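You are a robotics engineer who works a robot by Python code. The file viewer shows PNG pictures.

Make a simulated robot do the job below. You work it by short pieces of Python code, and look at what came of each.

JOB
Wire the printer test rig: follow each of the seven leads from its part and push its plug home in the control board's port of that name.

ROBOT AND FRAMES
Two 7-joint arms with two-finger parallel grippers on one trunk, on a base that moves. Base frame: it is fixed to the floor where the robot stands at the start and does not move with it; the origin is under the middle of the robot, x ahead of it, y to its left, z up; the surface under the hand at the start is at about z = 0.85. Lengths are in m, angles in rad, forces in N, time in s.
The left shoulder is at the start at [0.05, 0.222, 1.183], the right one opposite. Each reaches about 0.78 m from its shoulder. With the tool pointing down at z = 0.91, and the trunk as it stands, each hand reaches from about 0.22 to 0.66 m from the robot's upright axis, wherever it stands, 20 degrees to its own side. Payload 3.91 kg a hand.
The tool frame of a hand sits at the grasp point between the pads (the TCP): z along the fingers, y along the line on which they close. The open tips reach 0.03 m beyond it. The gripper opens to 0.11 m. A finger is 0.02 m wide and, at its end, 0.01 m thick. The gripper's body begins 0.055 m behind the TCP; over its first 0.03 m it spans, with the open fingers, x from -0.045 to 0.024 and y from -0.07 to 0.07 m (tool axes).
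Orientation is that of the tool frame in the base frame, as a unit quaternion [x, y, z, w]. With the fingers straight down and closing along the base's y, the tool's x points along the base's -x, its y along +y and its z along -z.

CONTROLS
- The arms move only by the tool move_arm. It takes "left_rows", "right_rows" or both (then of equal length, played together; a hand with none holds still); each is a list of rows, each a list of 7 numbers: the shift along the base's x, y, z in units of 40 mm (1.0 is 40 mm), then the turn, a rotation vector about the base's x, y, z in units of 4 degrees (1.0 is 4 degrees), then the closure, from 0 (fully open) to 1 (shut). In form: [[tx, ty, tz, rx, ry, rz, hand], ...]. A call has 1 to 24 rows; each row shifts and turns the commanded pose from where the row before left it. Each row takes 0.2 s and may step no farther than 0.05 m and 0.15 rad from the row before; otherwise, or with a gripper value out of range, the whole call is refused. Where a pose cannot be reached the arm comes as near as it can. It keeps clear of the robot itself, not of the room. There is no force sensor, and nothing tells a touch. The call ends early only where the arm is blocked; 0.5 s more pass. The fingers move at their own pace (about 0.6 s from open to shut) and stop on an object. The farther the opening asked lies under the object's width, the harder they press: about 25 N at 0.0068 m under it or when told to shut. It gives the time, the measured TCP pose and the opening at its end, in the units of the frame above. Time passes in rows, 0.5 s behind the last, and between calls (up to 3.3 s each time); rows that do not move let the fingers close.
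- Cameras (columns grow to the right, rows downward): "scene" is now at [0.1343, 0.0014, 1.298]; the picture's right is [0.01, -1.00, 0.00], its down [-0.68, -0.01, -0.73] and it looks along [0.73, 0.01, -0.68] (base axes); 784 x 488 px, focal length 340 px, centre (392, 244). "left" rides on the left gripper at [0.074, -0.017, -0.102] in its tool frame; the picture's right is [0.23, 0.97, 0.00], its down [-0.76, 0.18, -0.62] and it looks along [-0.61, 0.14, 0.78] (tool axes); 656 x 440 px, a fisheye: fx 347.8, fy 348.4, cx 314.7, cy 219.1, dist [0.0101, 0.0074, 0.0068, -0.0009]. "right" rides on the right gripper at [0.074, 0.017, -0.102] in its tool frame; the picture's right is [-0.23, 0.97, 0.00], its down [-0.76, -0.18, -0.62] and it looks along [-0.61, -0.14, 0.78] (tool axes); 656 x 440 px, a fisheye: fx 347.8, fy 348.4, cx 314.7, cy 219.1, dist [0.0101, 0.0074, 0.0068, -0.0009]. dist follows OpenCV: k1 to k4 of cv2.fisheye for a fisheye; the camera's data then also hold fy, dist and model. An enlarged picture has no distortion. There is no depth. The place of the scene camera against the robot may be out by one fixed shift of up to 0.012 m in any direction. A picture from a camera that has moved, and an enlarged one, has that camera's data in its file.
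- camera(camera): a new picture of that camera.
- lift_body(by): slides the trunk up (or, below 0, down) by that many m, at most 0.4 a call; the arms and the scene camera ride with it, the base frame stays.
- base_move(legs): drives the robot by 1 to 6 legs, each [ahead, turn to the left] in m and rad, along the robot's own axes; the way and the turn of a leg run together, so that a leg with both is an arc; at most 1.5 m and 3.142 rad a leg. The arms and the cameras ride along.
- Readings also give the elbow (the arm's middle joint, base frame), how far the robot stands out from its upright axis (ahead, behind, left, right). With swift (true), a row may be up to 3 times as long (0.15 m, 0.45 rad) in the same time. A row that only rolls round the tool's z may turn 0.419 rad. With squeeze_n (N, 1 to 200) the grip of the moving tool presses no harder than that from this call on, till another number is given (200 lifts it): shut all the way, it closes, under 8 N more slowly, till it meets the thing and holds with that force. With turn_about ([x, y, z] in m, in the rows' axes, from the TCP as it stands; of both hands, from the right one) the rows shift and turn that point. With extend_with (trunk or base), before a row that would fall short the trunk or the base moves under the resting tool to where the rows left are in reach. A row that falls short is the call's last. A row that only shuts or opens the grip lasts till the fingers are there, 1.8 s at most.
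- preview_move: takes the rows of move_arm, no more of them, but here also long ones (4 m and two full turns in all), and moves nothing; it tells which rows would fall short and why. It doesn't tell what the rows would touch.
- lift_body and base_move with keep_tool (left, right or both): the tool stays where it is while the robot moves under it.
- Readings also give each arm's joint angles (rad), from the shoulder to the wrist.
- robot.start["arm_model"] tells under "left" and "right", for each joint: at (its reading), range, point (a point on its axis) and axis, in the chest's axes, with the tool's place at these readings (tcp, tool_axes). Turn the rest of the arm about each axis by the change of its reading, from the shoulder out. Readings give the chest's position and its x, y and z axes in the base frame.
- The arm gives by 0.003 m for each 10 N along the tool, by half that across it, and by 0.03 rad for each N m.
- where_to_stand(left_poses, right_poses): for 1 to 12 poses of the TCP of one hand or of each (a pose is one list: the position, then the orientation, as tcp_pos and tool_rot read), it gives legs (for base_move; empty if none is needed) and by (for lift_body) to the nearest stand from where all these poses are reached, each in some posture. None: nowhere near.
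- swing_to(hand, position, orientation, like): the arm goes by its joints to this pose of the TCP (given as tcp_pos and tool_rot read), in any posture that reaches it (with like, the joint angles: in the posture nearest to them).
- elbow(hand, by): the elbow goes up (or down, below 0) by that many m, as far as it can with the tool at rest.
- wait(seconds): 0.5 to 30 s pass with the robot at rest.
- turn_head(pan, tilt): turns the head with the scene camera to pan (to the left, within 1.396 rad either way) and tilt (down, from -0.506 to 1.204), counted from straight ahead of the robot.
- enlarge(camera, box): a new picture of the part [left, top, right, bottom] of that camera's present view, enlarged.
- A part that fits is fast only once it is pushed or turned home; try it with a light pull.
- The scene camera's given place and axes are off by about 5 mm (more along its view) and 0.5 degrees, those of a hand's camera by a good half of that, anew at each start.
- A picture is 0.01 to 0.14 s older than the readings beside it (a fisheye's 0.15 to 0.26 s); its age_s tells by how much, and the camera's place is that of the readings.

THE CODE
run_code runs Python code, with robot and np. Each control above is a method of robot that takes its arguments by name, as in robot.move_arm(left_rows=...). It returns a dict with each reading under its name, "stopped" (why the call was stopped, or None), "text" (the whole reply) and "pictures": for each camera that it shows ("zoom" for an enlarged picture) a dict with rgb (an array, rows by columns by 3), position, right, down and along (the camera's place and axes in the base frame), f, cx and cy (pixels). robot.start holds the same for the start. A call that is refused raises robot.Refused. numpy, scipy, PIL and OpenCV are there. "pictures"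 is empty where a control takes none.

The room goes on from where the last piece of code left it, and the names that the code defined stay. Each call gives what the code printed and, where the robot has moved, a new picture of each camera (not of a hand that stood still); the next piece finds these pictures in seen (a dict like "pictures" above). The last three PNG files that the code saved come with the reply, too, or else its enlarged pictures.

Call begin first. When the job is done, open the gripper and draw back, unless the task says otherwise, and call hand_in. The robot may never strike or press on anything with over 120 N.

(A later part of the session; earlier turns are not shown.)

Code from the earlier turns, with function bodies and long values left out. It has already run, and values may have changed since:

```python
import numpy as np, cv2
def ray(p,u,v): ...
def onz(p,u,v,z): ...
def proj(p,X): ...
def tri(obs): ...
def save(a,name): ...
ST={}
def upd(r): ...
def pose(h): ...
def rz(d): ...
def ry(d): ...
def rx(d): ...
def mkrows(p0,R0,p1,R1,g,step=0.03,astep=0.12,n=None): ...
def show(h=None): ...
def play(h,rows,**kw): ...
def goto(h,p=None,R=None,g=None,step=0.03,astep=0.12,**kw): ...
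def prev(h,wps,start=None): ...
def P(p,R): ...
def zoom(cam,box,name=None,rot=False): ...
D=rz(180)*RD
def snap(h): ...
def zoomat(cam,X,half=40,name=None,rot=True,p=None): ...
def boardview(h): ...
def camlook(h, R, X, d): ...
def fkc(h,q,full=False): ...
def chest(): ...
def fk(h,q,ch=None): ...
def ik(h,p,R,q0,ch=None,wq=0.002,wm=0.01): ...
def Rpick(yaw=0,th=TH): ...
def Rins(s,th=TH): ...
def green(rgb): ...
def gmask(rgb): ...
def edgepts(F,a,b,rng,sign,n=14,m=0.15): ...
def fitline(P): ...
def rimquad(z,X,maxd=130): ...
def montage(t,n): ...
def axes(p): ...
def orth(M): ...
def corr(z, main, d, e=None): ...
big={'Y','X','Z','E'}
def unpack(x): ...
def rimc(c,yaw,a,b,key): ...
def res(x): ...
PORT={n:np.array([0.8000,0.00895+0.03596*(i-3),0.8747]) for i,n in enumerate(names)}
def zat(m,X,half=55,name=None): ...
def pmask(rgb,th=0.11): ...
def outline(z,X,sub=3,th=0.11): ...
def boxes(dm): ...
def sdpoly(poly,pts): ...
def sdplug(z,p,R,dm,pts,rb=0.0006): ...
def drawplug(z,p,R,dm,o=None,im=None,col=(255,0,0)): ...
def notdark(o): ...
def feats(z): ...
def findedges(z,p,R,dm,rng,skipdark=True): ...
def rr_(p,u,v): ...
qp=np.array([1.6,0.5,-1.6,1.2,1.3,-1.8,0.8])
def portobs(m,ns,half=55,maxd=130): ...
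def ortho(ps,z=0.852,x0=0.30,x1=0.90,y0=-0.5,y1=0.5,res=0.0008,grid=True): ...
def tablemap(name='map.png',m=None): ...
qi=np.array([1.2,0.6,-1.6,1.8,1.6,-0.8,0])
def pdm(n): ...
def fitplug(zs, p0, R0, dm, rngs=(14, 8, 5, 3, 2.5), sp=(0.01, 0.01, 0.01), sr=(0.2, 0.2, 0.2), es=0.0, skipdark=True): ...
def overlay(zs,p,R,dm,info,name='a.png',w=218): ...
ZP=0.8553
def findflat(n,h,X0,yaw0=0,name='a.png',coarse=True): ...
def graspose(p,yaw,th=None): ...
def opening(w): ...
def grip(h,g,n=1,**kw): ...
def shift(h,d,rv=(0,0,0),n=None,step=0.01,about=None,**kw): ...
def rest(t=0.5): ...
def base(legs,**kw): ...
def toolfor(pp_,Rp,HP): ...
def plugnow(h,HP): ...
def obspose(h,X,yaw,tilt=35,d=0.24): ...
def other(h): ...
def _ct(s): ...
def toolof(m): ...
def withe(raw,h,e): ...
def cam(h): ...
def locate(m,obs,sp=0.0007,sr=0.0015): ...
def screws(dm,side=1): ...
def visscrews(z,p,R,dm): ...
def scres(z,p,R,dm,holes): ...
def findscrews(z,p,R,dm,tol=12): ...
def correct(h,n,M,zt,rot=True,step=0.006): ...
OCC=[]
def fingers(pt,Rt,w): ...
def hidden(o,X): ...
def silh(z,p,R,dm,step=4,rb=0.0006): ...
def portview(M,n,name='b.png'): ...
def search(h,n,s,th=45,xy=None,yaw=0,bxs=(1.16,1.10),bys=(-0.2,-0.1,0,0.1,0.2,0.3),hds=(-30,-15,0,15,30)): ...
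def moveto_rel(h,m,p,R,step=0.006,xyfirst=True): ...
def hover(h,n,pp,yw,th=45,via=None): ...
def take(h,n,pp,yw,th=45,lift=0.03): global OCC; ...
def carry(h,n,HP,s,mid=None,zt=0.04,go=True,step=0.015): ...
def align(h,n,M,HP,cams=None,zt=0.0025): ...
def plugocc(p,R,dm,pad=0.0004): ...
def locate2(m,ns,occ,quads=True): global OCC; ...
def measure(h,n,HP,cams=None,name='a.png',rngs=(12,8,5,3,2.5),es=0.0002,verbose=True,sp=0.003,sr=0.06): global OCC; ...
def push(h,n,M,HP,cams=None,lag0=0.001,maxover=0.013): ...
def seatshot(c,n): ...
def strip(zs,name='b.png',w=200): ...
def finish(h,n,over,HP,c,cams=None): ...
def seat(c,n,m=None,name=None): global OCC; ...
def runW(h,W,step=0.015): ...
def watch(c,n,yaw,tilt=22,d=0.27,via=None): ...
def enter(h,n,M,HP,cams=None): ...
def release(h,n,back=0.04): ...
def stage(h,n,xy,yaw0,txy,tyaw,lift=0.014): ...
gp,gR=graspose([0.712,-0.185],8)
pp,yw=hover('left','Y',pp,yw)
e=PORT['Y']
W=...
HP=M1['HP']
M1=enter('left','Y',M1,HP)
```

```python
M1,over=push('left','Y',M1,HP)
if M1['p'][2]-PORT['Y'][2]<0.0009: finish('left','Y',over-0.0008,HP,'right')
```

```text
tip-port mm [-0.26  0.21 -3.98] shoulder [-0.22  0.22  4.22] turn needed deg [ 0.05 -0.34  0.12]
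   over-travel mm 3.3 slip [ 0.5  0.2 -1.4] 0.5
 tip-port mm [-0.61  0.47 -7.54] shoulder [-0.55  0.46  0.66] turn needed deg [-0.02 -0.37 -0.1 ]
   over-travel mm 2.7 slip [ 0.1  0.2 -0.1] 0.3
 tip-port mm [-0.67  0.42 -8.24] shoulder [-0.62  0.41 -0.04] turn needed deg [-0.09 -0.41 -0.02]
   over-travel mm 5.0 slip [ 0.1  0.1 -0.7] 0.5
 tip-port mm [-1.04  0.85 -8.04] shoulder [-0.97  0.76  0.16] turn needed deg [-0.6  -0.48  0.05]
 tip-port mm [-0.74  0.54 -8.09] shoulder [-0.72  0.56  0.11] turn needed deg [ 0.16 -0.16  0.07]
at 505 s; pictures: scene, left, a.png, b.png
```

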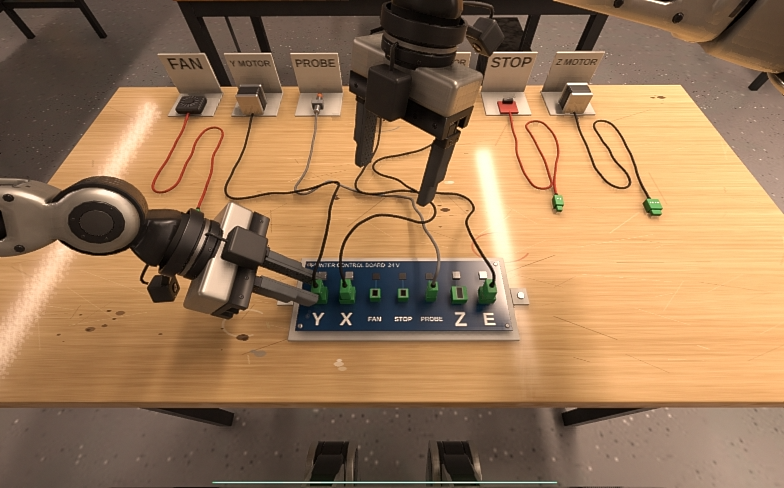

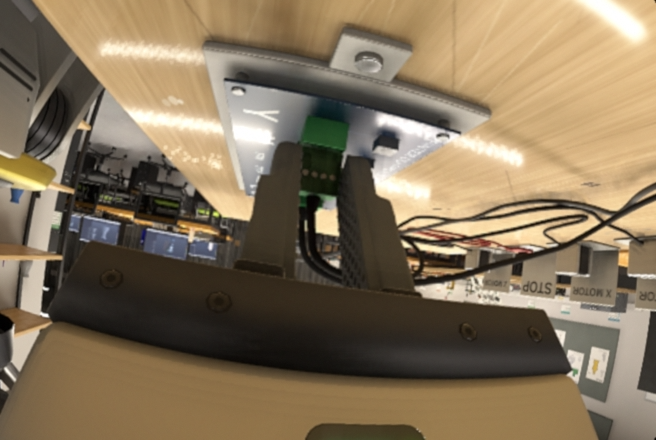

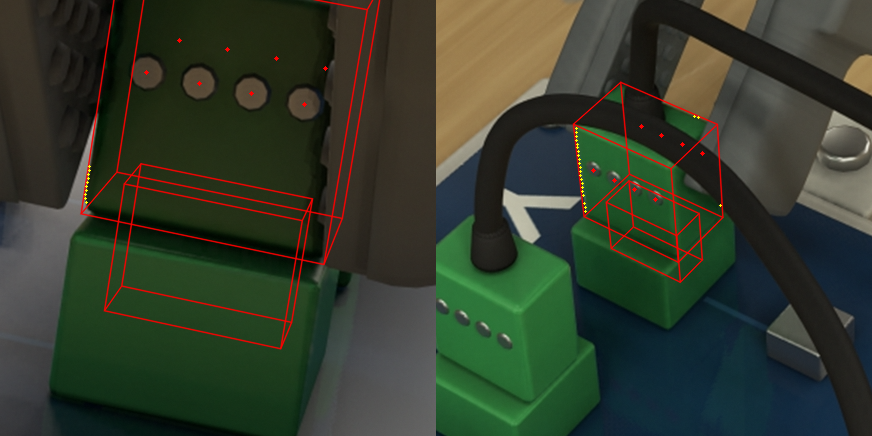

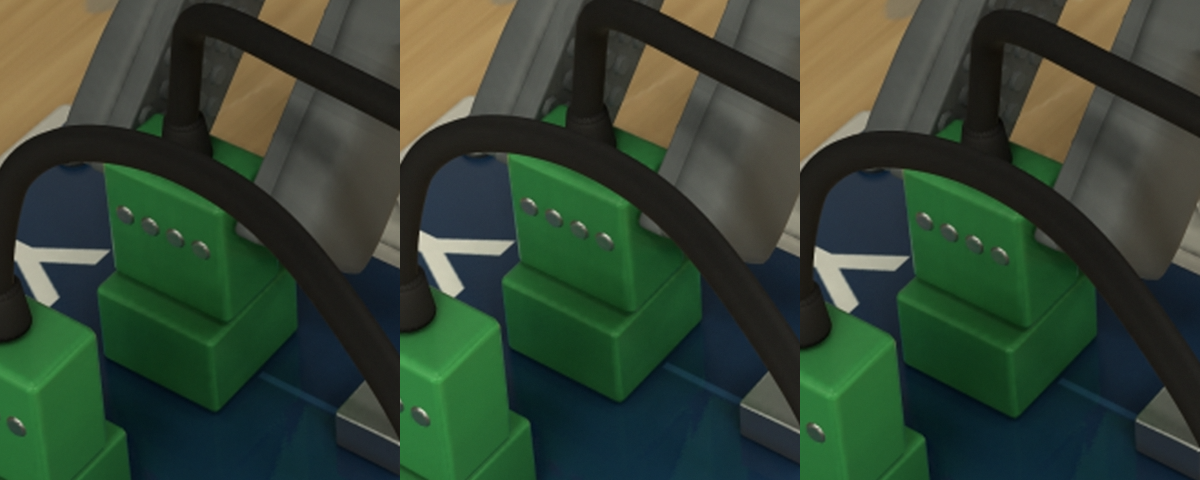

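```python
release('left','Y')
m=seat('right','Y',name='a.png')
goto('right',[0.74,0.2,1.07],rz(80)*D); goto('right',[0.78,0.32,1.08],D)
goto('left',[0.815,-0.19,0.935],Rins(-1,45)); rest()
ml=cam('left'); zs1=zat(ml,[0.77,-0.03,0.905],100,'b.png')
goto('left',[0.80,-0.26,1.04],rz(-80)*ry(20)*D); goto('left',[0.78,-0.32,1.07],rz(-30)*D); rest()
tablemap();
```

```text
Y seat mm [-0.01 -0.01 -0.27] {'n': [41], 'ns': [1], 'med': 0.42, 'inl': 33}
at 520 s; pictures: scene, right, left, a.png, b.png, map.png
```

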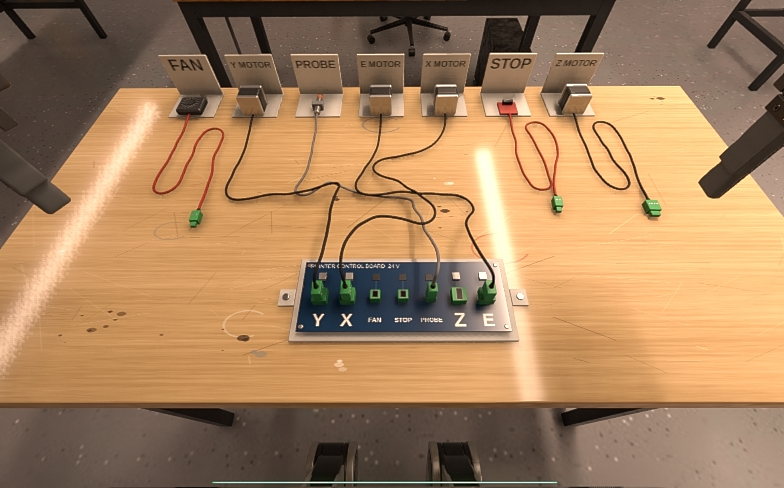

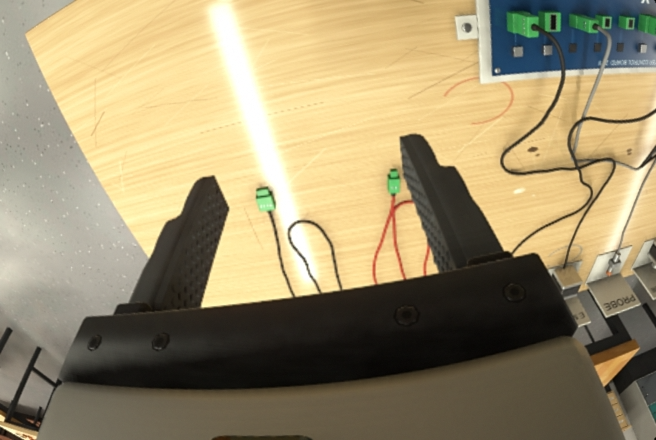

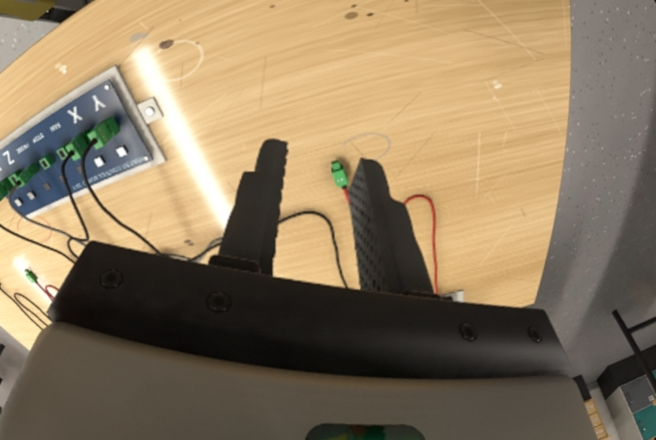

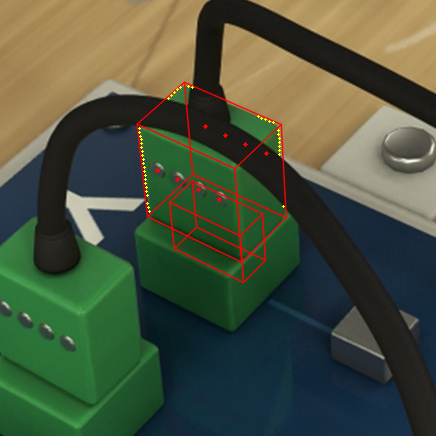

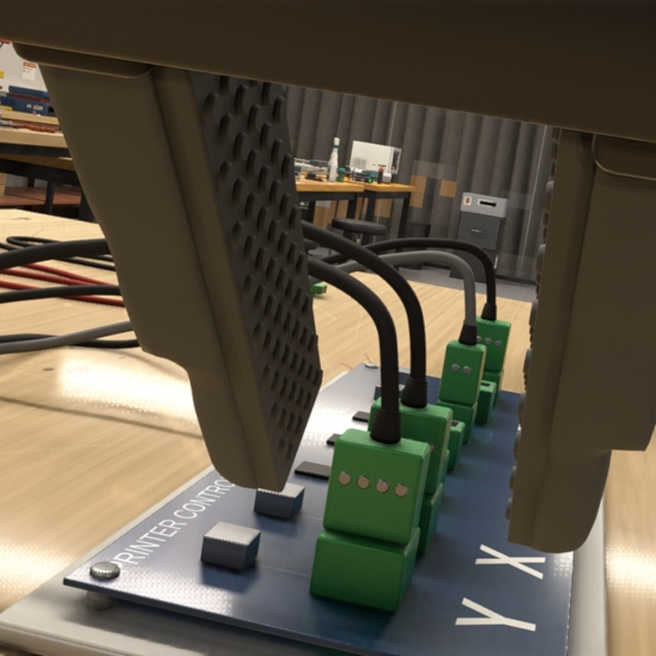

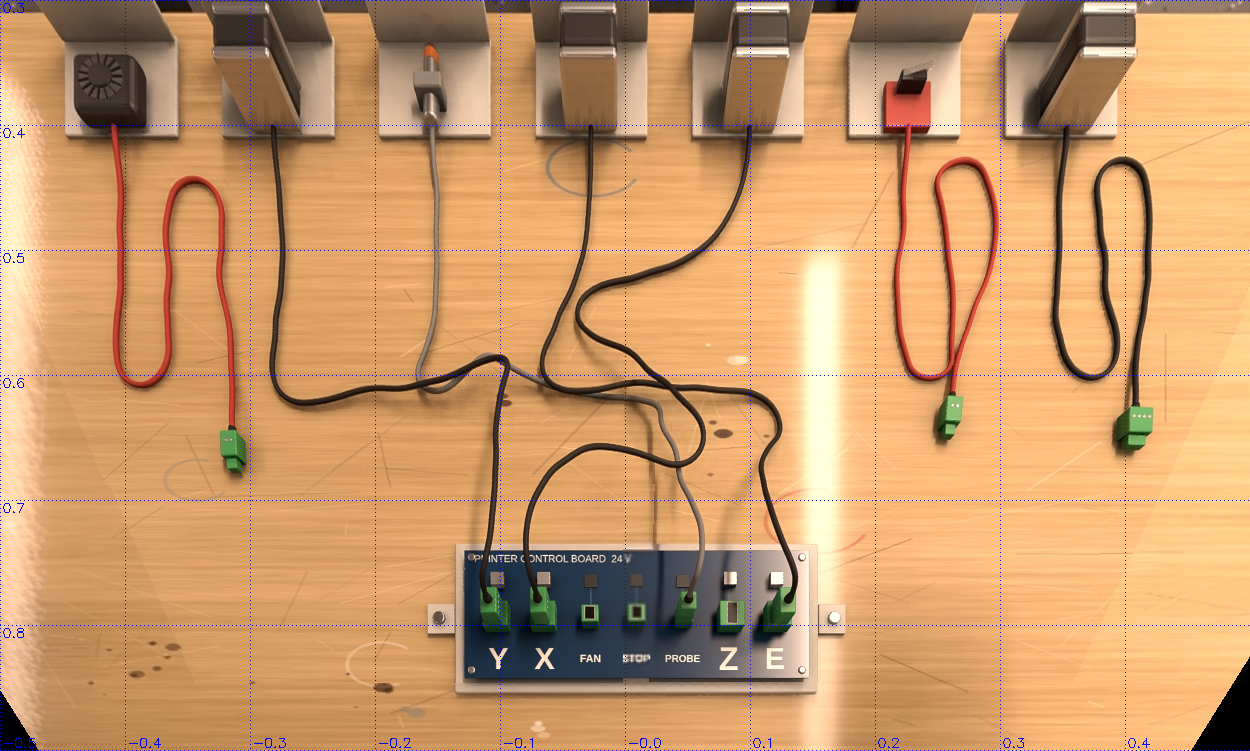

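```python
def graspose(p,yaw,th=None):
    th=th or 45; R=Rpick(yaw,th)
    ta,tn=(-0.0075,0.003) if th>40 else (-0.009,-0.0042+0.01*np.cos(np.radians(th)))
    tip=np.array([p[0],p[1],ZP])+rz(yaw).apply([ta,0,tn])
    return tip-R.apply([0,0,0.03]),R
def tryit(h,n,s,th,xy,yaw,bx=1.104,by=-0.008,hds=(0,)):
    gp,gR=graspose(xy,yaw,th); Ri=Rins(s,th); pi=PORT[n]+[0,0.004*s,0.009]-Ri.apply([0,0,0.03])
    for hd in hds:
        ch=(np.array([bx,by,1.185]),rz(180+hd).as_matrix())
        q,e,mg=ik(h,gp,gR,qp,ch); q2,e2,mg2=ik(h,pi,Ri,qi,ch)
        print(h,n,xy,yaw,'hd',hd,'pick %.3f %.2f'%(e,mg),np.round(q,1),'ins %.3f %.2f'%(e2,mg2),np.round(q2,1))
tryit('left','FAN',1,34,(0.668,-0.312),0,hds=(-20,-30))
tryit('left','FAN',1,34,(0.73,-0.27),15,hds=(0,-20,-30))
tryit('right','STOP',1,32,(0.73,0.23),-20,hds=(0,10))
tryit('right','STOP',1,32,(0.73,0.23),-30,hds=(0,))
tryit('right','Z',1,32,(0.74,0.28),-20,hds=(0,10))
tryit('right','Z',1,32,(0.74,0.28),-30,hds=(0,))
```

```text
left FAN (0.668, -0.312) 0 hd -20 pick 0.000 0.07 [ 1.4  0.9 -2.2  0.8  2.2 -1.9  0.1] ins 0.178 0.00 [ 2.2 -0.3 -2.6  1.9  2.5 -1.   3. ]
left FAN (0.668, -0.312) 0 hd -30 pick 0.000 0.14 [ 1.4  1.2 -2.2  1.   2.2 -1.9  0.2] ins 0.000 0.38 [ 1.6  0.4 -2.1  2.1  1.7 -1.6 -2.6]
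left FAN (0.73, -0.27) 15 hd 0 pick 0.000 0.12 [ 1.4  0.5 -2.2  0.8  2.4 -1.9  0.4] ins 0.122 0.00 [ 2.  -0.4 -2.4  1.6  2.2 -1.2  3. ]
left FAN (0.73, -0.27) 15 hd -20 pick 0.000 0.27 [ 1.4  1.1 -2.1  1.3  2.3 -1.7  0.5] ins 0.178 0.00 [ 2.2 -0.3 -2.6  1.9  2.5 -1.   3. ]
left FAN (0.73, -0.27) 15 hd -30 pick 0.000 0.30 [ 1.3  1.4 -2.   1.4  2.3 -1.7  0.5] ins 0.000 0.38 [ 1.6  0.4 -2.1  2.1  1.7 -1.6 -2.6]
right STOP (0.73, 0.23) -20 hd 0 pick 0.000 0.13 [ 1.4  0.5 -2.1  0.8  2.5 -1.9  0.5] ins 0.000 0.27 [ 1.3  0.8 -1.7  2.2  1.2 -0.9 -0.1]
right STOP (0.73, 0.23) -20 hd 10 pick 0.000 0.23 [ 1.4  0.8 -2.1  1.1  2.4 -1.8  0.6] ins 0.000 0.13 [ 1.2  1.  -1.7  2.4  1.1 -0.9  0. ]
right STOP (0.73, 0.23) -30 hd 0 pick 0.000 0.19 [ 1.4  0.6 -2.   0.9  2.5 -1.8  0.7] ins 0.000 0.27 [ 1.3  0.8 -1.7  2.2  1.2 -0.9 -0.1]
right Z (0.74, 0.28) -20 hd 0 pick 0.000 0.10 [ 1.4  0.6 -2.2  0.8  2.4 -1.9  0.4] ins 0.000 0.23 [ 1.2  1.1 -1.7  2.3  1.4 -0.9 -0.4]
right Z (0.74, 0.28) -20 hd 10 pick 0.000 0.20 [ 1.4  0.9 -2.2  1.1  2.4 -1.8  0.5] ins 0.000 0.09 [ 1.2  1.3 -1.7  2.4  1.3 -0.8 -0.3]
right Z (0.74, 0.28) -30 hd 0 pick 0.000 0.15 [ 1.4  0.7 -2.1  0.8  2.5 -1.9  0.5] ins 0.000 0.23 [ 1.2  1.1 -1.7  2.3  1.4 -0.9 -0.4]
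at 520 s; pictures: none, as the robot has not moved
```

```python
search('right','FAN',1,34,bxs=(1.13,1.10),bys=(-0.45,-0.4,-0.35,-0.3,-0.25,-0.2),hds=(0,10,20,30))
search('right','FAN',1,34,xy=(0.73,-0.28),yaw=0,bxs=(1.13,1.10),bys=(-0.4,-0.3,-0.2,-0.1,0),hds=(0,10,20,30))
```

```text
right FAN 1 34 [(0.2, 1.1, -0.45, 30), (0.19, 1.13, -0.4, 30), (0.19, 1.1, -0.3, 30), (0.18, 1.13, -0.45, 30), (0.18, 1.1, -0.4, 30), (0.18, 1.1, -0.45, 20), (0.17, 1.13, -0.35, 30)]
right FAN 1 34 [(0.31, 1.1, -0.4, 20), (0.3, 1.1, -0.3, 20), (0.26, 1.13, -0.4, 20), (0.25, 1.13, -0.3, 30), (0.25, 1.1, -0.4, 10), (0.24, 1.13, -0.3, 20), (0.22, 1.13, -0.4, 30)]
at 520 s; pictures: none, as the robot has not moved
```

```python
for xy,yaw in [((0.75,-0.23),0),((0.75,-0.23),-15)]:
    search('right','FAN',1,34,xy=xy,yaw=yaw,bxs=(1.13,1.10),bys=(-0.2,-0.15,-0.1,0),hds=(10,20,30))
qpf=np.array([1.4,0.9,-2.1,1.1,-0.9,1.8,-2.6]); qif=np.array([1.6,0.4,-2.1,2.1,-1.4,1.6,0.5])
for xy,yaw in [((0.668,-0.312),0),((0.73,-0.27),15)]:
  gp,gR=graspose(xy,yaw,34); Ri=Rins(1,34); pi=PORT['FAN']+[0,0.004,0.009]-Ri.apply([0,0,0.03])
  for hd in(0,-10,-20,-30):
    ch=(np.array([1.104,-0.008,1.185]),rz(180+hd).as_matrix())
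    q,e,mg=ik('left',gp,gR,qpf,ch); q2,e2,mg2=ik('left',pi,Ri,qif,ch)
    print(xy,hd,'pick %.3f %.2f'%(e,mg),np.round(q,1),'ins %.3f %.2f'%(e2,mg2),np.round(q2,1))
```

```text
right FAN 1 34 [(0.16, 1.13, -0.2, 20), (0.15, 1.1, -0.2, 10)]
right FAN 1 34 [(0.25, 1.13, -0.2, 10), (0.2, 1.13, -0.15, 10), (0.16, 1.13, -0.2, 20), (0.15, 1.1, -0.2, 10)]
(0.668, -0.312) 0 pick 0.162 0.00 [ 1.4  0.3 -2.1  0.5 -1.1  2.  -3. ] ins 0.000 0.21 [ 1.6 -0.2 -2.   1.6 -1.4  1.7  0.2]
(0.668, -0.312) -10 pick 0.055 0.00 [ 1.4  0.6 -2.1  0.6 -1.   2.  -3. ] ins 0.000 0.38 [ 1.7 -0.  -2.1  1.8 -1.4  1.6  0.3]
(0.668, -0.312) -20 pick 0.000 0.01 [ 1.4  0.9 -2.2  0.8 -0.9  1.9 -3. ] ins 0.000 0.39 [ 1.7  0.2 -2.1  1.9 -1.4  1.6  0.5]
(0.668, -0.312) -30 pick 0.000 0.05 [ 1.4  1.2 -2.2  1.  -1.   1.9 -3. ] ins 0.000 0.40 [ 1.6  0.4 -2.1  2.1 -1.4  1.6  0.6]
(0.73, -0.27) 0 pick 0.000 0.12 [ 1.4  0.5 -2.2  0.8 -0.7  1.9 -2.7] ins 0.000 0.21 [ 1.6 -0.2 -2.   1.6 -1.4  1.7  0.2]
(0.73, -0.27) -10 pick 0.000 0.23 [ 1.5  0.8 -2.2  1.1 -0.8  1.8 -2.6] ins 0.000 0.38 [ 1.7 -0.  -2.1  1.8 -1.4  1.6  0.3]
(0.73, -0.27) -20 pick 0.000 0.29 [ 1.5  1.1 -2.2  1.3 -0.8  1.7 -2.6] ins 0.000 0.39 [ 1.7  0.2 -2.1  1.9 -1.4  1.6  0.5]
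(0.73, -0.27) -30 pick 0.000 0.32 [ 1.5  1.4 -2.2  1.4 -0.9  1.7 -2.6] ins 0.000 0.40 [ 1.6  0.4 -2.1  2.1 -1.4  1.6  0.6]
at 520 s; pictures: none, as the robot has not moved
```

```python
pp,yw=stage('left','FAN',[0.668,-0.313],5,[0.735,-0.275],20)
goto('left',[0.74,-0.28,1.02],step=0.02); goto('left',[0.74,-0.30,1.14],D)
goto('right',[0.76,0.30,1.10],D)
base([[0,np.radians(-12)]])
p_,R_=pose('left'); q0=np.array(ST['left_joint angles']); qf=q0+[0,0,0,0,-np.pi,-2*q0[5],-np.pi]
Rs=rz(15)*D; q,e,mg=ik('left',p_,Rs,qf); print(q,e,mg)
try:
    r=upd(robot.swing_to(hand='left',position=list(map(float,p_)),orientation=list(map(float,Rs.as_quat())),like=list(map(float,q)))); print(r['stopped'])
except robot.Refused as ex: print('refused',ex)
show()
```

```text
every row is in reach
FAN plug [ 0.6702 -0.3105  0.8547] yaw,pitch,roll [ 4.1842 -0.1604 -0.9803] {'n': [104], 'ns': [2], 'med': 0.72, 'inl': 57}
width 0.0121
FAN plug [ 0.7345 -0.2756  0.8552] yaw,pitch,roll [13.3224 -0.2352  0.5822] {'n': [163], 'ns': [2], 'med': 0.25, 'inl': 130}
base None [1.1011, -0.0106, 2.933]
[ 2.409   1.1382 -2.0606  1.9972 -1.1557  1.6982 -1.8702] 7.472911471227524e-06 0.30889081561916765
None
left p [ 0.6872 -0.217   1.1401] z [ 0.0042 -0.0015 -1.    ] y [ 0.2558 -0.9667  0.0025] w 0.0281 q [ 2.32  1.15 -1.94  2.   -1.18  1.75 -1.85] elb [0.8488, -0.449, 1.2745]
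right p [0.8315 0.3637 1.0994] z [ 0.0004  0.004  -1.    ] y [-0.2128 -0.9771 -0.004 ] w 0.0805 q [ 1.69  1.29 -1.32  2.13  1.8  -1.87  0.88] elb [1.0584, 0.5164, 1.199]
at 547 s; pictures: scene, right, left, b.png, a.png
```

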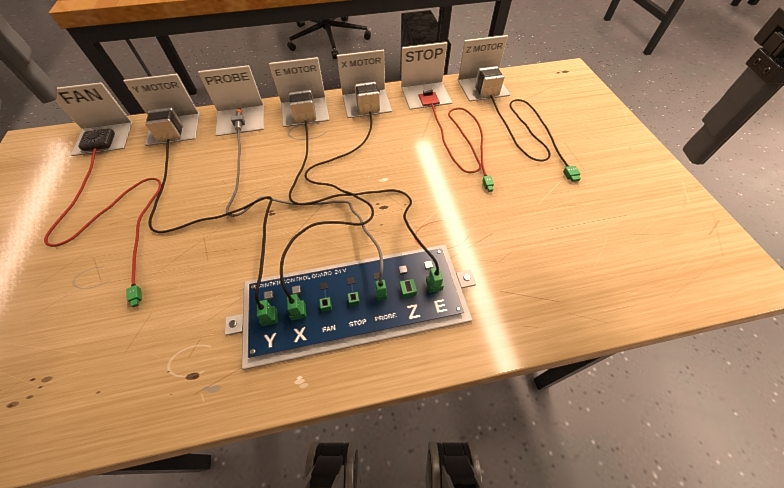

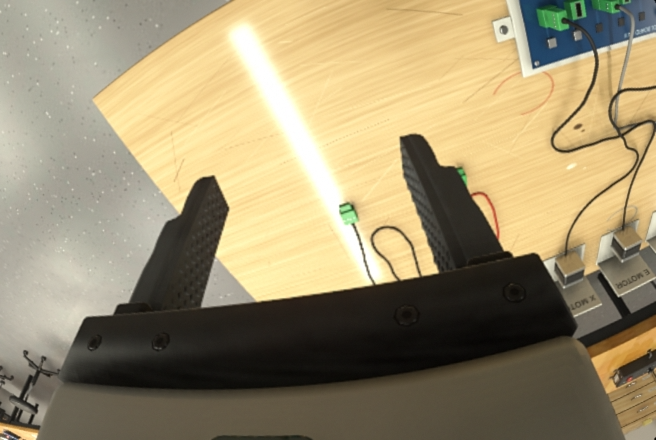

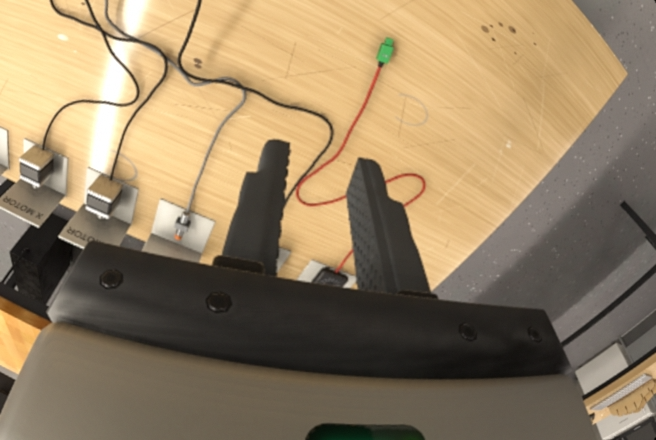

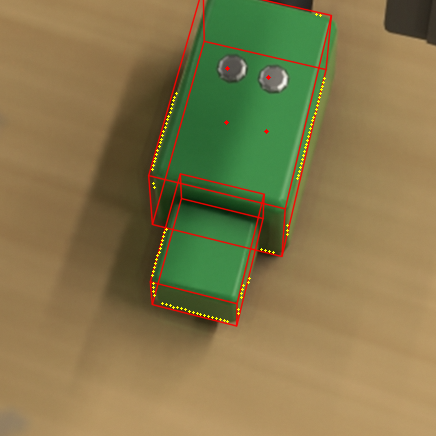

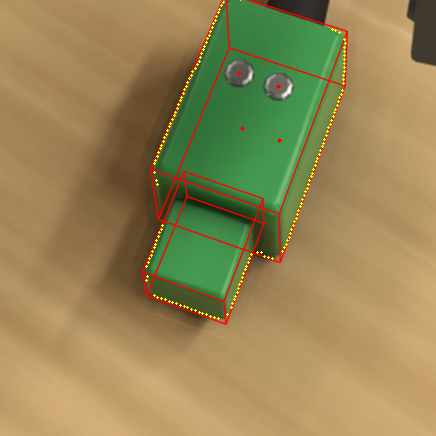

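```python
upd(robot.turn_head(pan=0.2,tilt=1.0))
runW('right',[([0.76,0.2,1.06],rz(45)*ry(15)*D),([0.72,-0.03,1.02],rz(85)*ry(30)*D)],0.03)
pp,yw=hover('left','FAN',pp,yw,34,via=([0.71,-0.28,1.02],rz(14)*ry(-25)*D))
mr=cam('right'); zat(mr,[0.64,-0.29,0.89],90,'b.png');
```

```text
every row is in reach
every row is in reach
FAN plug [ 0.7343 -0.2757  0.8559] yaw,pitch,roll [13.4684  0.0299  1.0271] {'n': [160], 'ns': [2], 'med': 0.26, 'inl': 144}
FAN plug [ 0.7357 -0.2762  0.8554] yaw,pitch,roll [13.657  -0.0176  0.2214] {'n': [143], 'ns': [2], 'med': 0.35, 'inl': 97}
left p [ 0.7019 -0.2838  0.8914] z [ 0.8073  0.1928 -0.5577] y [ 0.2345 -0.9721  0.0035] w 0.0302 q [ 1.45  0.93 -2.12  1.16 -0.83  1.79 -2.62] elb [0.7736, -0.3945, 1.1601]
at 561 s; pictures: scene, right, left, a.png, b.png
```

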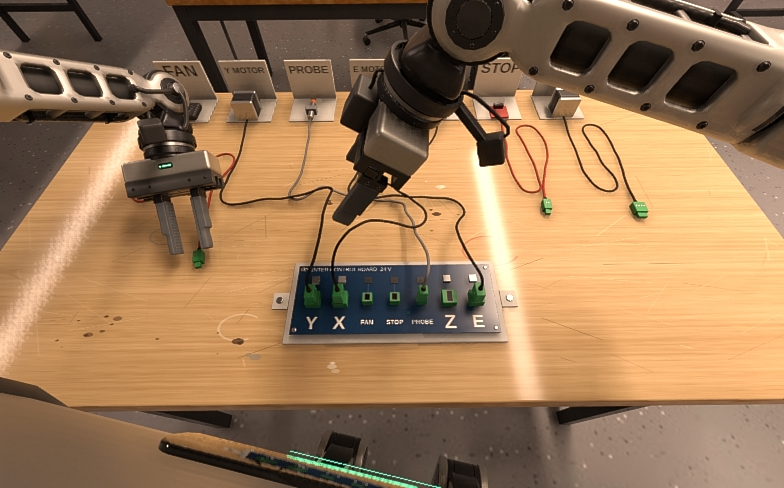

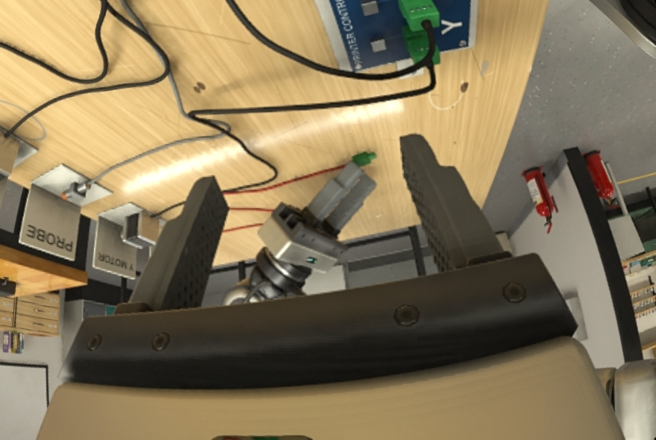

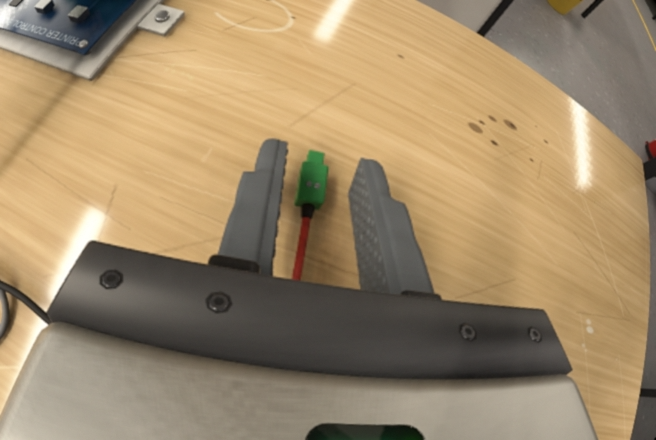

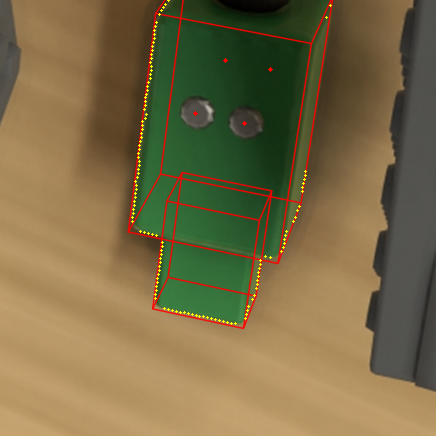

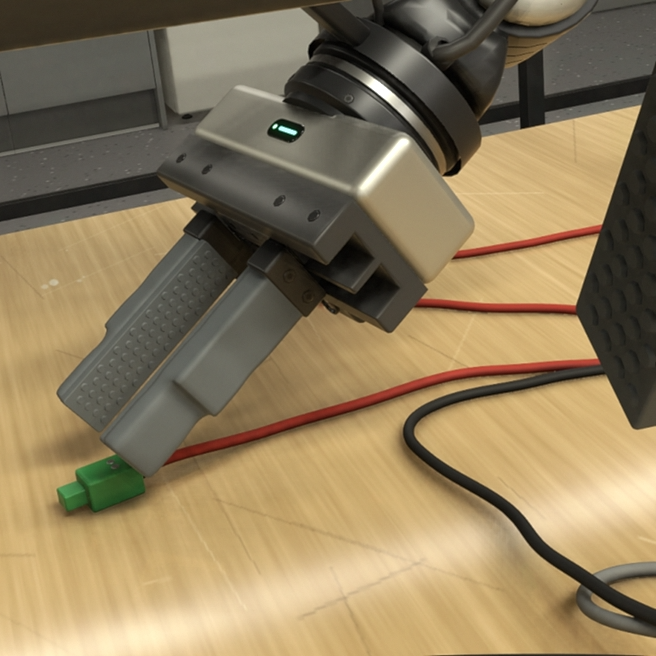

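```python
HP=take('left','FAN',pp,yw,34)
def refine(h,n,HP,name='b.png'):
    global OCC
    m=cam(h); m2=cam(other(h)); pt,Rt=m['tcp']; p0,R0=pt+Rt.apply(HP[0]),Rt*HP[1]; dm=pdm(n)
    zs=[zat(q,p0-R0.apply([0.004,0,0]),55) for q in(m,m2)]
    OCC=fingers(pt,Rt,dm[1]); p,R,info=fitplug(zs,p0,R0,dm,(14,8,5,3,2.5),sp=(0.002,)*3,sr=(0.04,)*3,es=[0,0.001],skipdark=False); OCC=[]
    overlay(zs,p,R,dm,info,name); H=(Rt.inv().apply(p-pt),Rt.inv()*R)
    print('refine mm',(H[0]-HP[0])*1000,np.degrees((H[1]*HP[1].inv()).as_rotvec()),{k:info[k] for k in('n','ns','med','inl','E')}); return H
HP2=refine('left','FAN',HP)
```

```text
width 0.0119
in hand [ 0.0019 -0.0005  0.0391] vs plan mm [ 0.26   -0.4783 -0.6045] [ 0.7114  0.3385 -0.0525] {'n': [70], 'ns': [2], 'med': 0.13, 'inl': 69}
refine mm [ 0.3264 -0.1118 -0.6989] [-0.0313 -0.417   0.0517] {'n': [69, 46], 'ns': [2, 0], 'med': 0.15, 'inl': 95, 'E': array([[ 0.    ,  0.    ,  0.    ],
       [-0.0014, -0.0001, -0.    ]])}
at 566 s; pictures: scene, left, a.png, b.png
```

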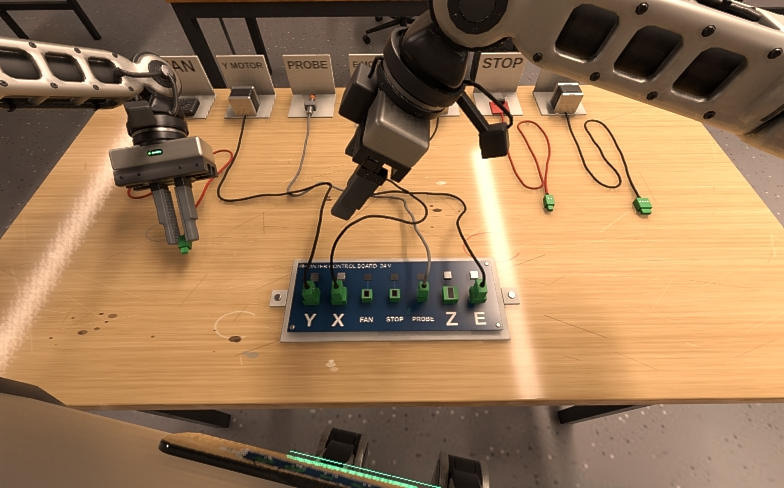

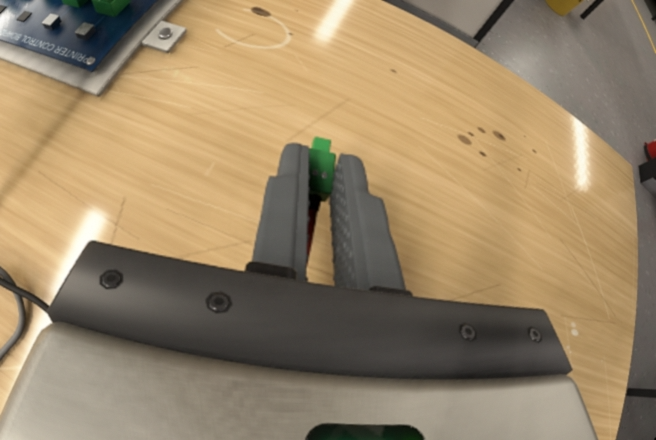

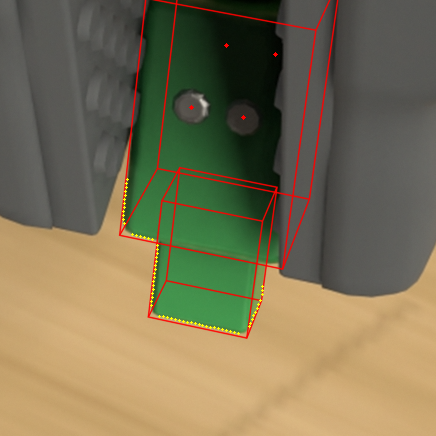

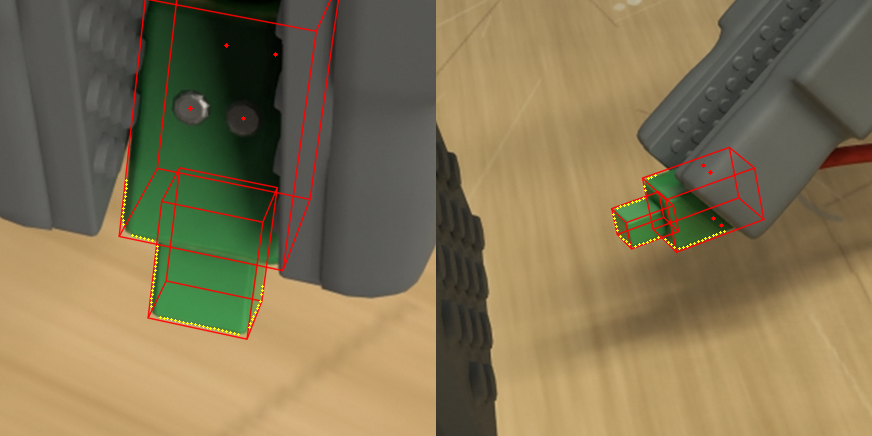

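```python
HP=((HP[0]+HP2[0])/2,HP2[1])
runW('right',[([0.78,0.25,1.08],rz(45)*ry(10)*D),([0.84,0.42,1.08],D)],0.03)
e=PORT['FAN']
W=[toolfor([0.74,-0.265,0.95],rz(22)*ry(30),HP),toolfor([0.765,-0.18,0.975],rz(50)*ry(62),HP),toolfor([0.785,-0.085,0.968],rz(82)*ry(86),HP),toolfor([0.797,-0.035,0.955],rz(90)*ry(90),HP),toolfor(e+[0,0,0.04],rz(90)*ry(90),HP),toolfor(e,rz(90)*ry(90),HP)]
r=prev('left',W)
if 'every row' in r['text']: runW('left',W[:3],0.012)
show()
```

```text
every row is in reach
every row is in reach
every row is in reach
left p [ 0.7871 -0.0677  1.0015] z [-0.056  -0.4996 -0.8645] y [ 0.9911 -0.1325  0.0124] w 0.0119 q [ 1.91  0.32 -1.96  2.13 -1.3   1.68  0.2 ] elb [0.7203, -0.2301, 1.2738]
right p [0.8374 0.4192 1.0808] z [-0.     0.002 -1.   ] y [ 0.008 -1.    -0.002] w 0.0805 q [ 1.54  1.42 -1.24  2.06  1.71 -1.84  0.44] elb [1.0972, 0.5236, 1.1925]
at 579 s; pictures: scene, right, left
```

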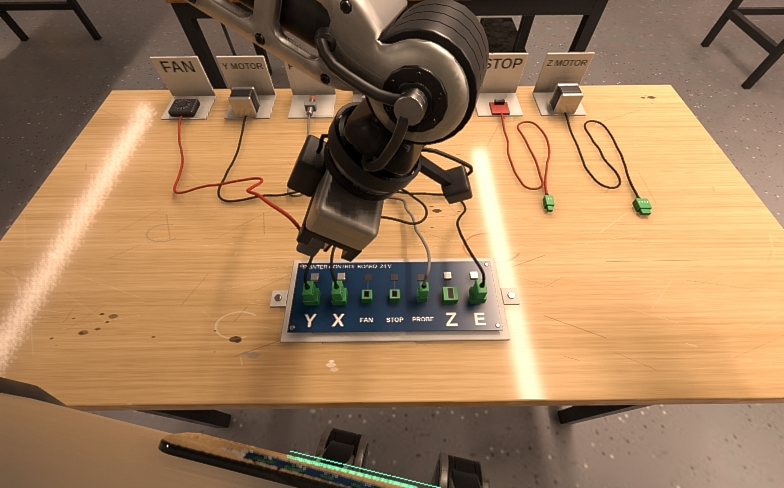

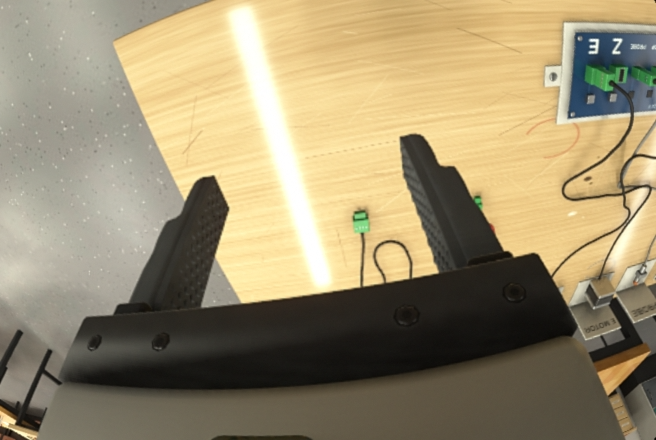

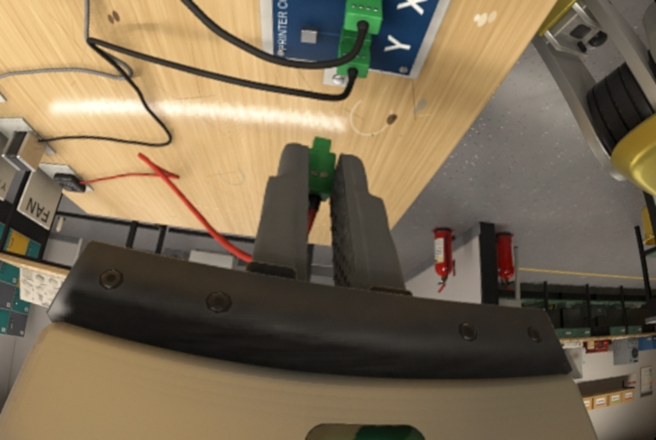

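```python
runW('left',W[3:5],0.008); show('left')
M1=measure('left','FAN',HP,cams=['left','scene'],sp=0.001,sr=0.02)
```

```text
every row is in reach
left p [ 0.8015 -0.0073  0.9493] z [ 0.0099 -0.5562 -0.831 ] y [0.9999 0.0042 0.0091] w 0.0119 q [ 1.75  0.05 -2.01  1.86 -1.28  1.66  0.35] elb [0.7184, -0.1493, 1.236]
  left {'FAN': 4, 'STOP': 1} de [ 0.1  0.9 -0.4  0.4 -0.   0.1] med 0.05
  scene {'FAN': 3, 'STOP': 4, 'Z': 3} de [-0.6  0.1 -0.5 -0.   0.3  0.2] med 0.03
  fit {'n': [46, 10], 'ns': [2, 0], 'med': 0.26, 'inl': 44} E [ 0.04 -0.02 -0.03 -0.04  0.02  0.02]
  in-hand change mm [0.01 0.11 0.17] deg [-0.53  0.29  0.5 ]
 tip-port mm [ 2.02  1.21 32.22] shoulder [ 1.92  1.16 40.42] turn needed deg [-0.37  0.66  0.25]
at 583 s; pictures: scene, left, a.png
```

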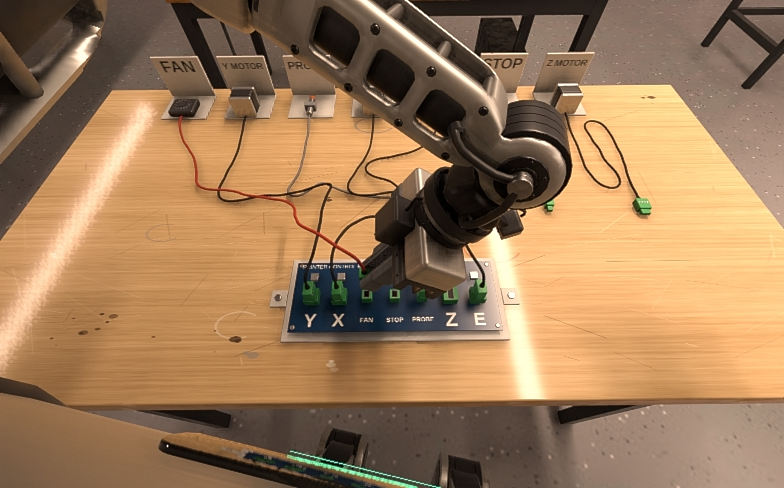

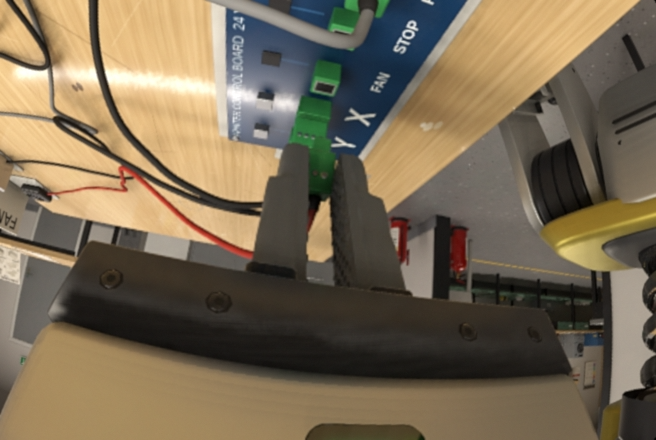

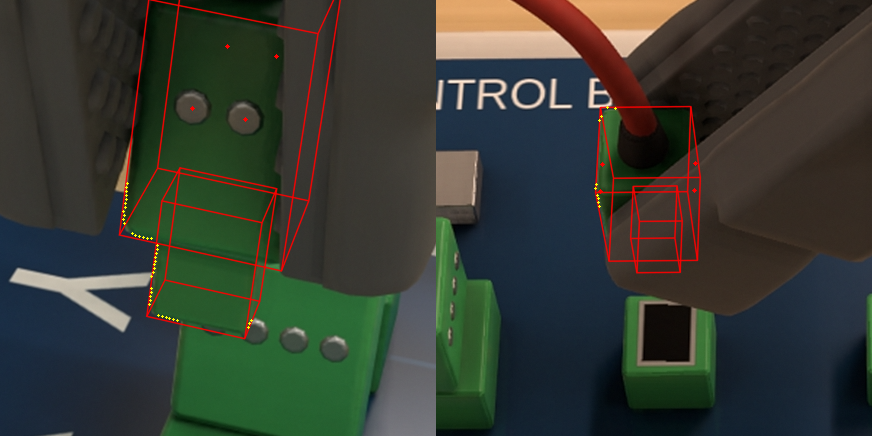

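```python
HP=M1['HP']; CM=['left','scene']
correct('left','FAN',M1,0.014); M1=measure('left','FAN',HP,cams=CM,sp=0.0005,sr=0.01)
M1=align('left','FAN',M1,HP,cams=CM)
```

```text
left {'FAN': 4, 'STOP': 4} de [ 0.1  0.4  0.3  1.  -0.2 -0.9] med 0.11
  scene {'FAN': 1, 'STOP': 2, 'Z': 2} de [-1.8  0.6 -3.2  0.   0.5 -0.1] med 0.1
  fit {'n': [35, 9], 'ns': [2, 0], 'med': 0.56, 'inl': 31} E [-0.01 -0.06  0.06  0.    0.16 -0.02]
  in-hand change mm [ 0.39 -0.02 -0.58] deg [-0.12 -0.22  0.19]
 tip-port mm [-0.1   0.38 13.92] shoulder [-0.16  0.35 22.12] turn needed deg [-0.2   0.37  0.34]
  left {'FAN': 0, 'STOP': 4} de [ 0.7  0.1  0.1 -0.2 -0.2  0.3] med 0.05
  scene {'FAN': 0, 'STOP': 1, 'Z': 1} de [-0.2  0.   0.1  0.1  0.5  0.1] med 0.11
  fit {'n': [47, 10], 'ns': [2, 0], 'med': 0.16, 'inl': 46} E [ 0.03  0.01 -0.03 -0.03 -0.02  0.02]
  in-hand change mm [0.13 0.02 0.43] deg [-0.09  0.13  0.22]
 tip-port mm [ 0.2  -0.59  3.85] shoulder [ 0.22 -0.6  12.05] turn needed deg [-0.07 -0.11 -0.07]
 tip-port mm [0.21 0.34 2.71] shoulder [ 0.26  0.32 10.91] turn needed deg [-0.12 -0.3  -0.17]
 tip-port mm [0.16 0.28 2.75] shoulder [ 0.2   0.27 10.95] turn needed deg [-0.07 -0.28 -0.25]
at 588 s; pictures: scene, left, a.png, b.png
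```

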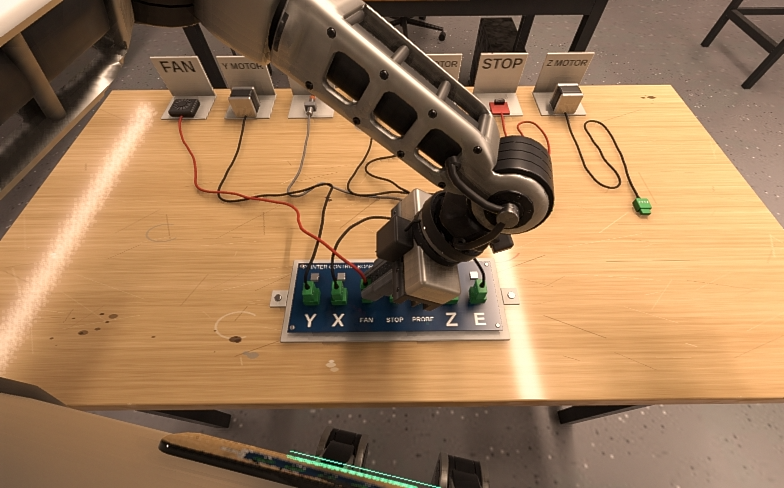

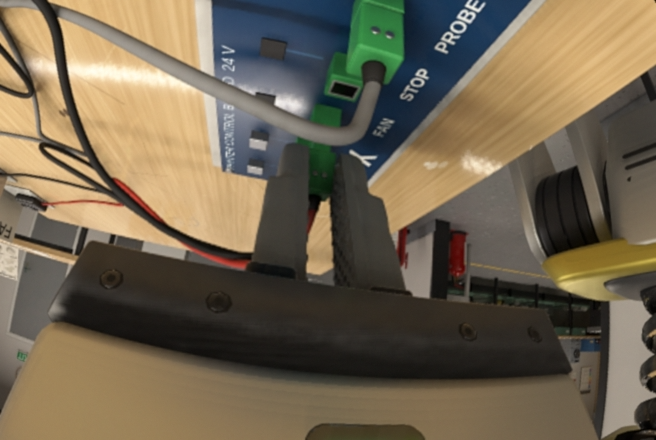

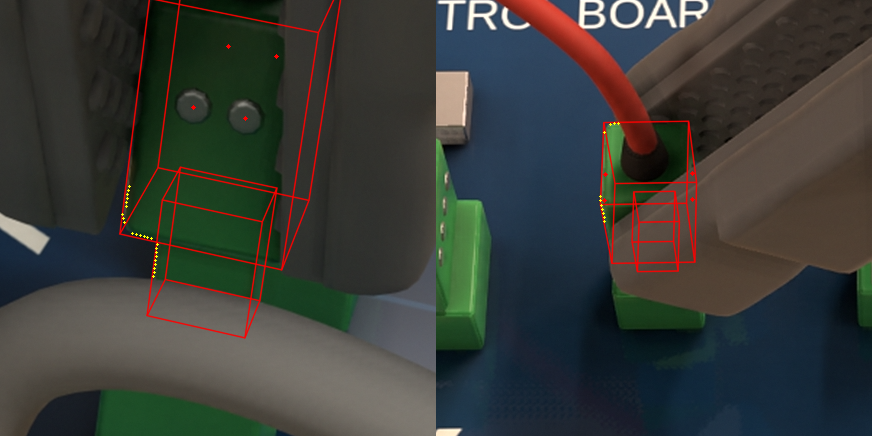

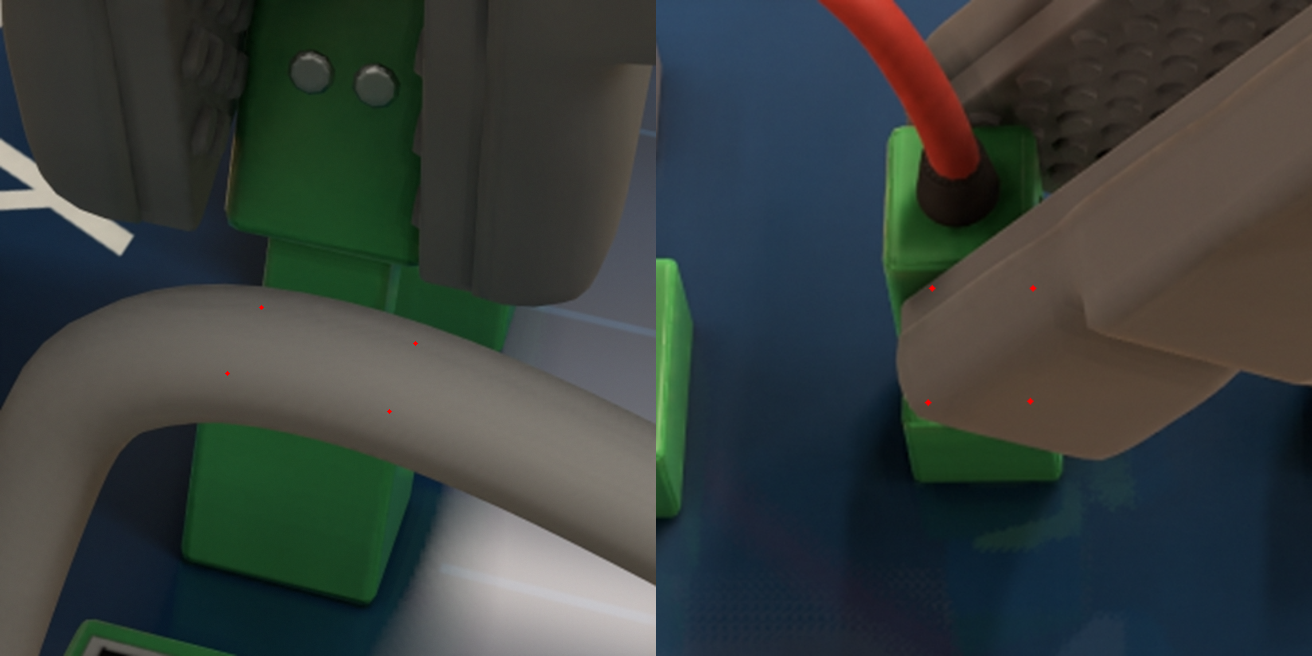

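```python
M1=enter('left','FAN',M1,HP,cams=CM)
```

```text
left {'FAN': 1, 'STOP': 4} de [ 0.6  0.1  0.8 -0.2 -0.4 -0.5] med 0.05
  scene 0 de [0. 0. 0. 0. 0. 0.] med None
  fit {'n': [8, 12], 'ns': [1, 0], 'med': 0.2, 'inl': 19} E [-0.   -0.   -0.    0.28 -0.12 -0.17]
  in-hand change mm [0.   0.05 0.09] deg [ 0.09  0.13 -0.03]
 tip-port mm [ 0.08 -0.05 -1.62] shoulder [ 0.13 -0.02  6.58] turn needed deg [ 0.19 -0.4  -0.28]
at 589 s; pictures: scene, left, a.png, b.png
```

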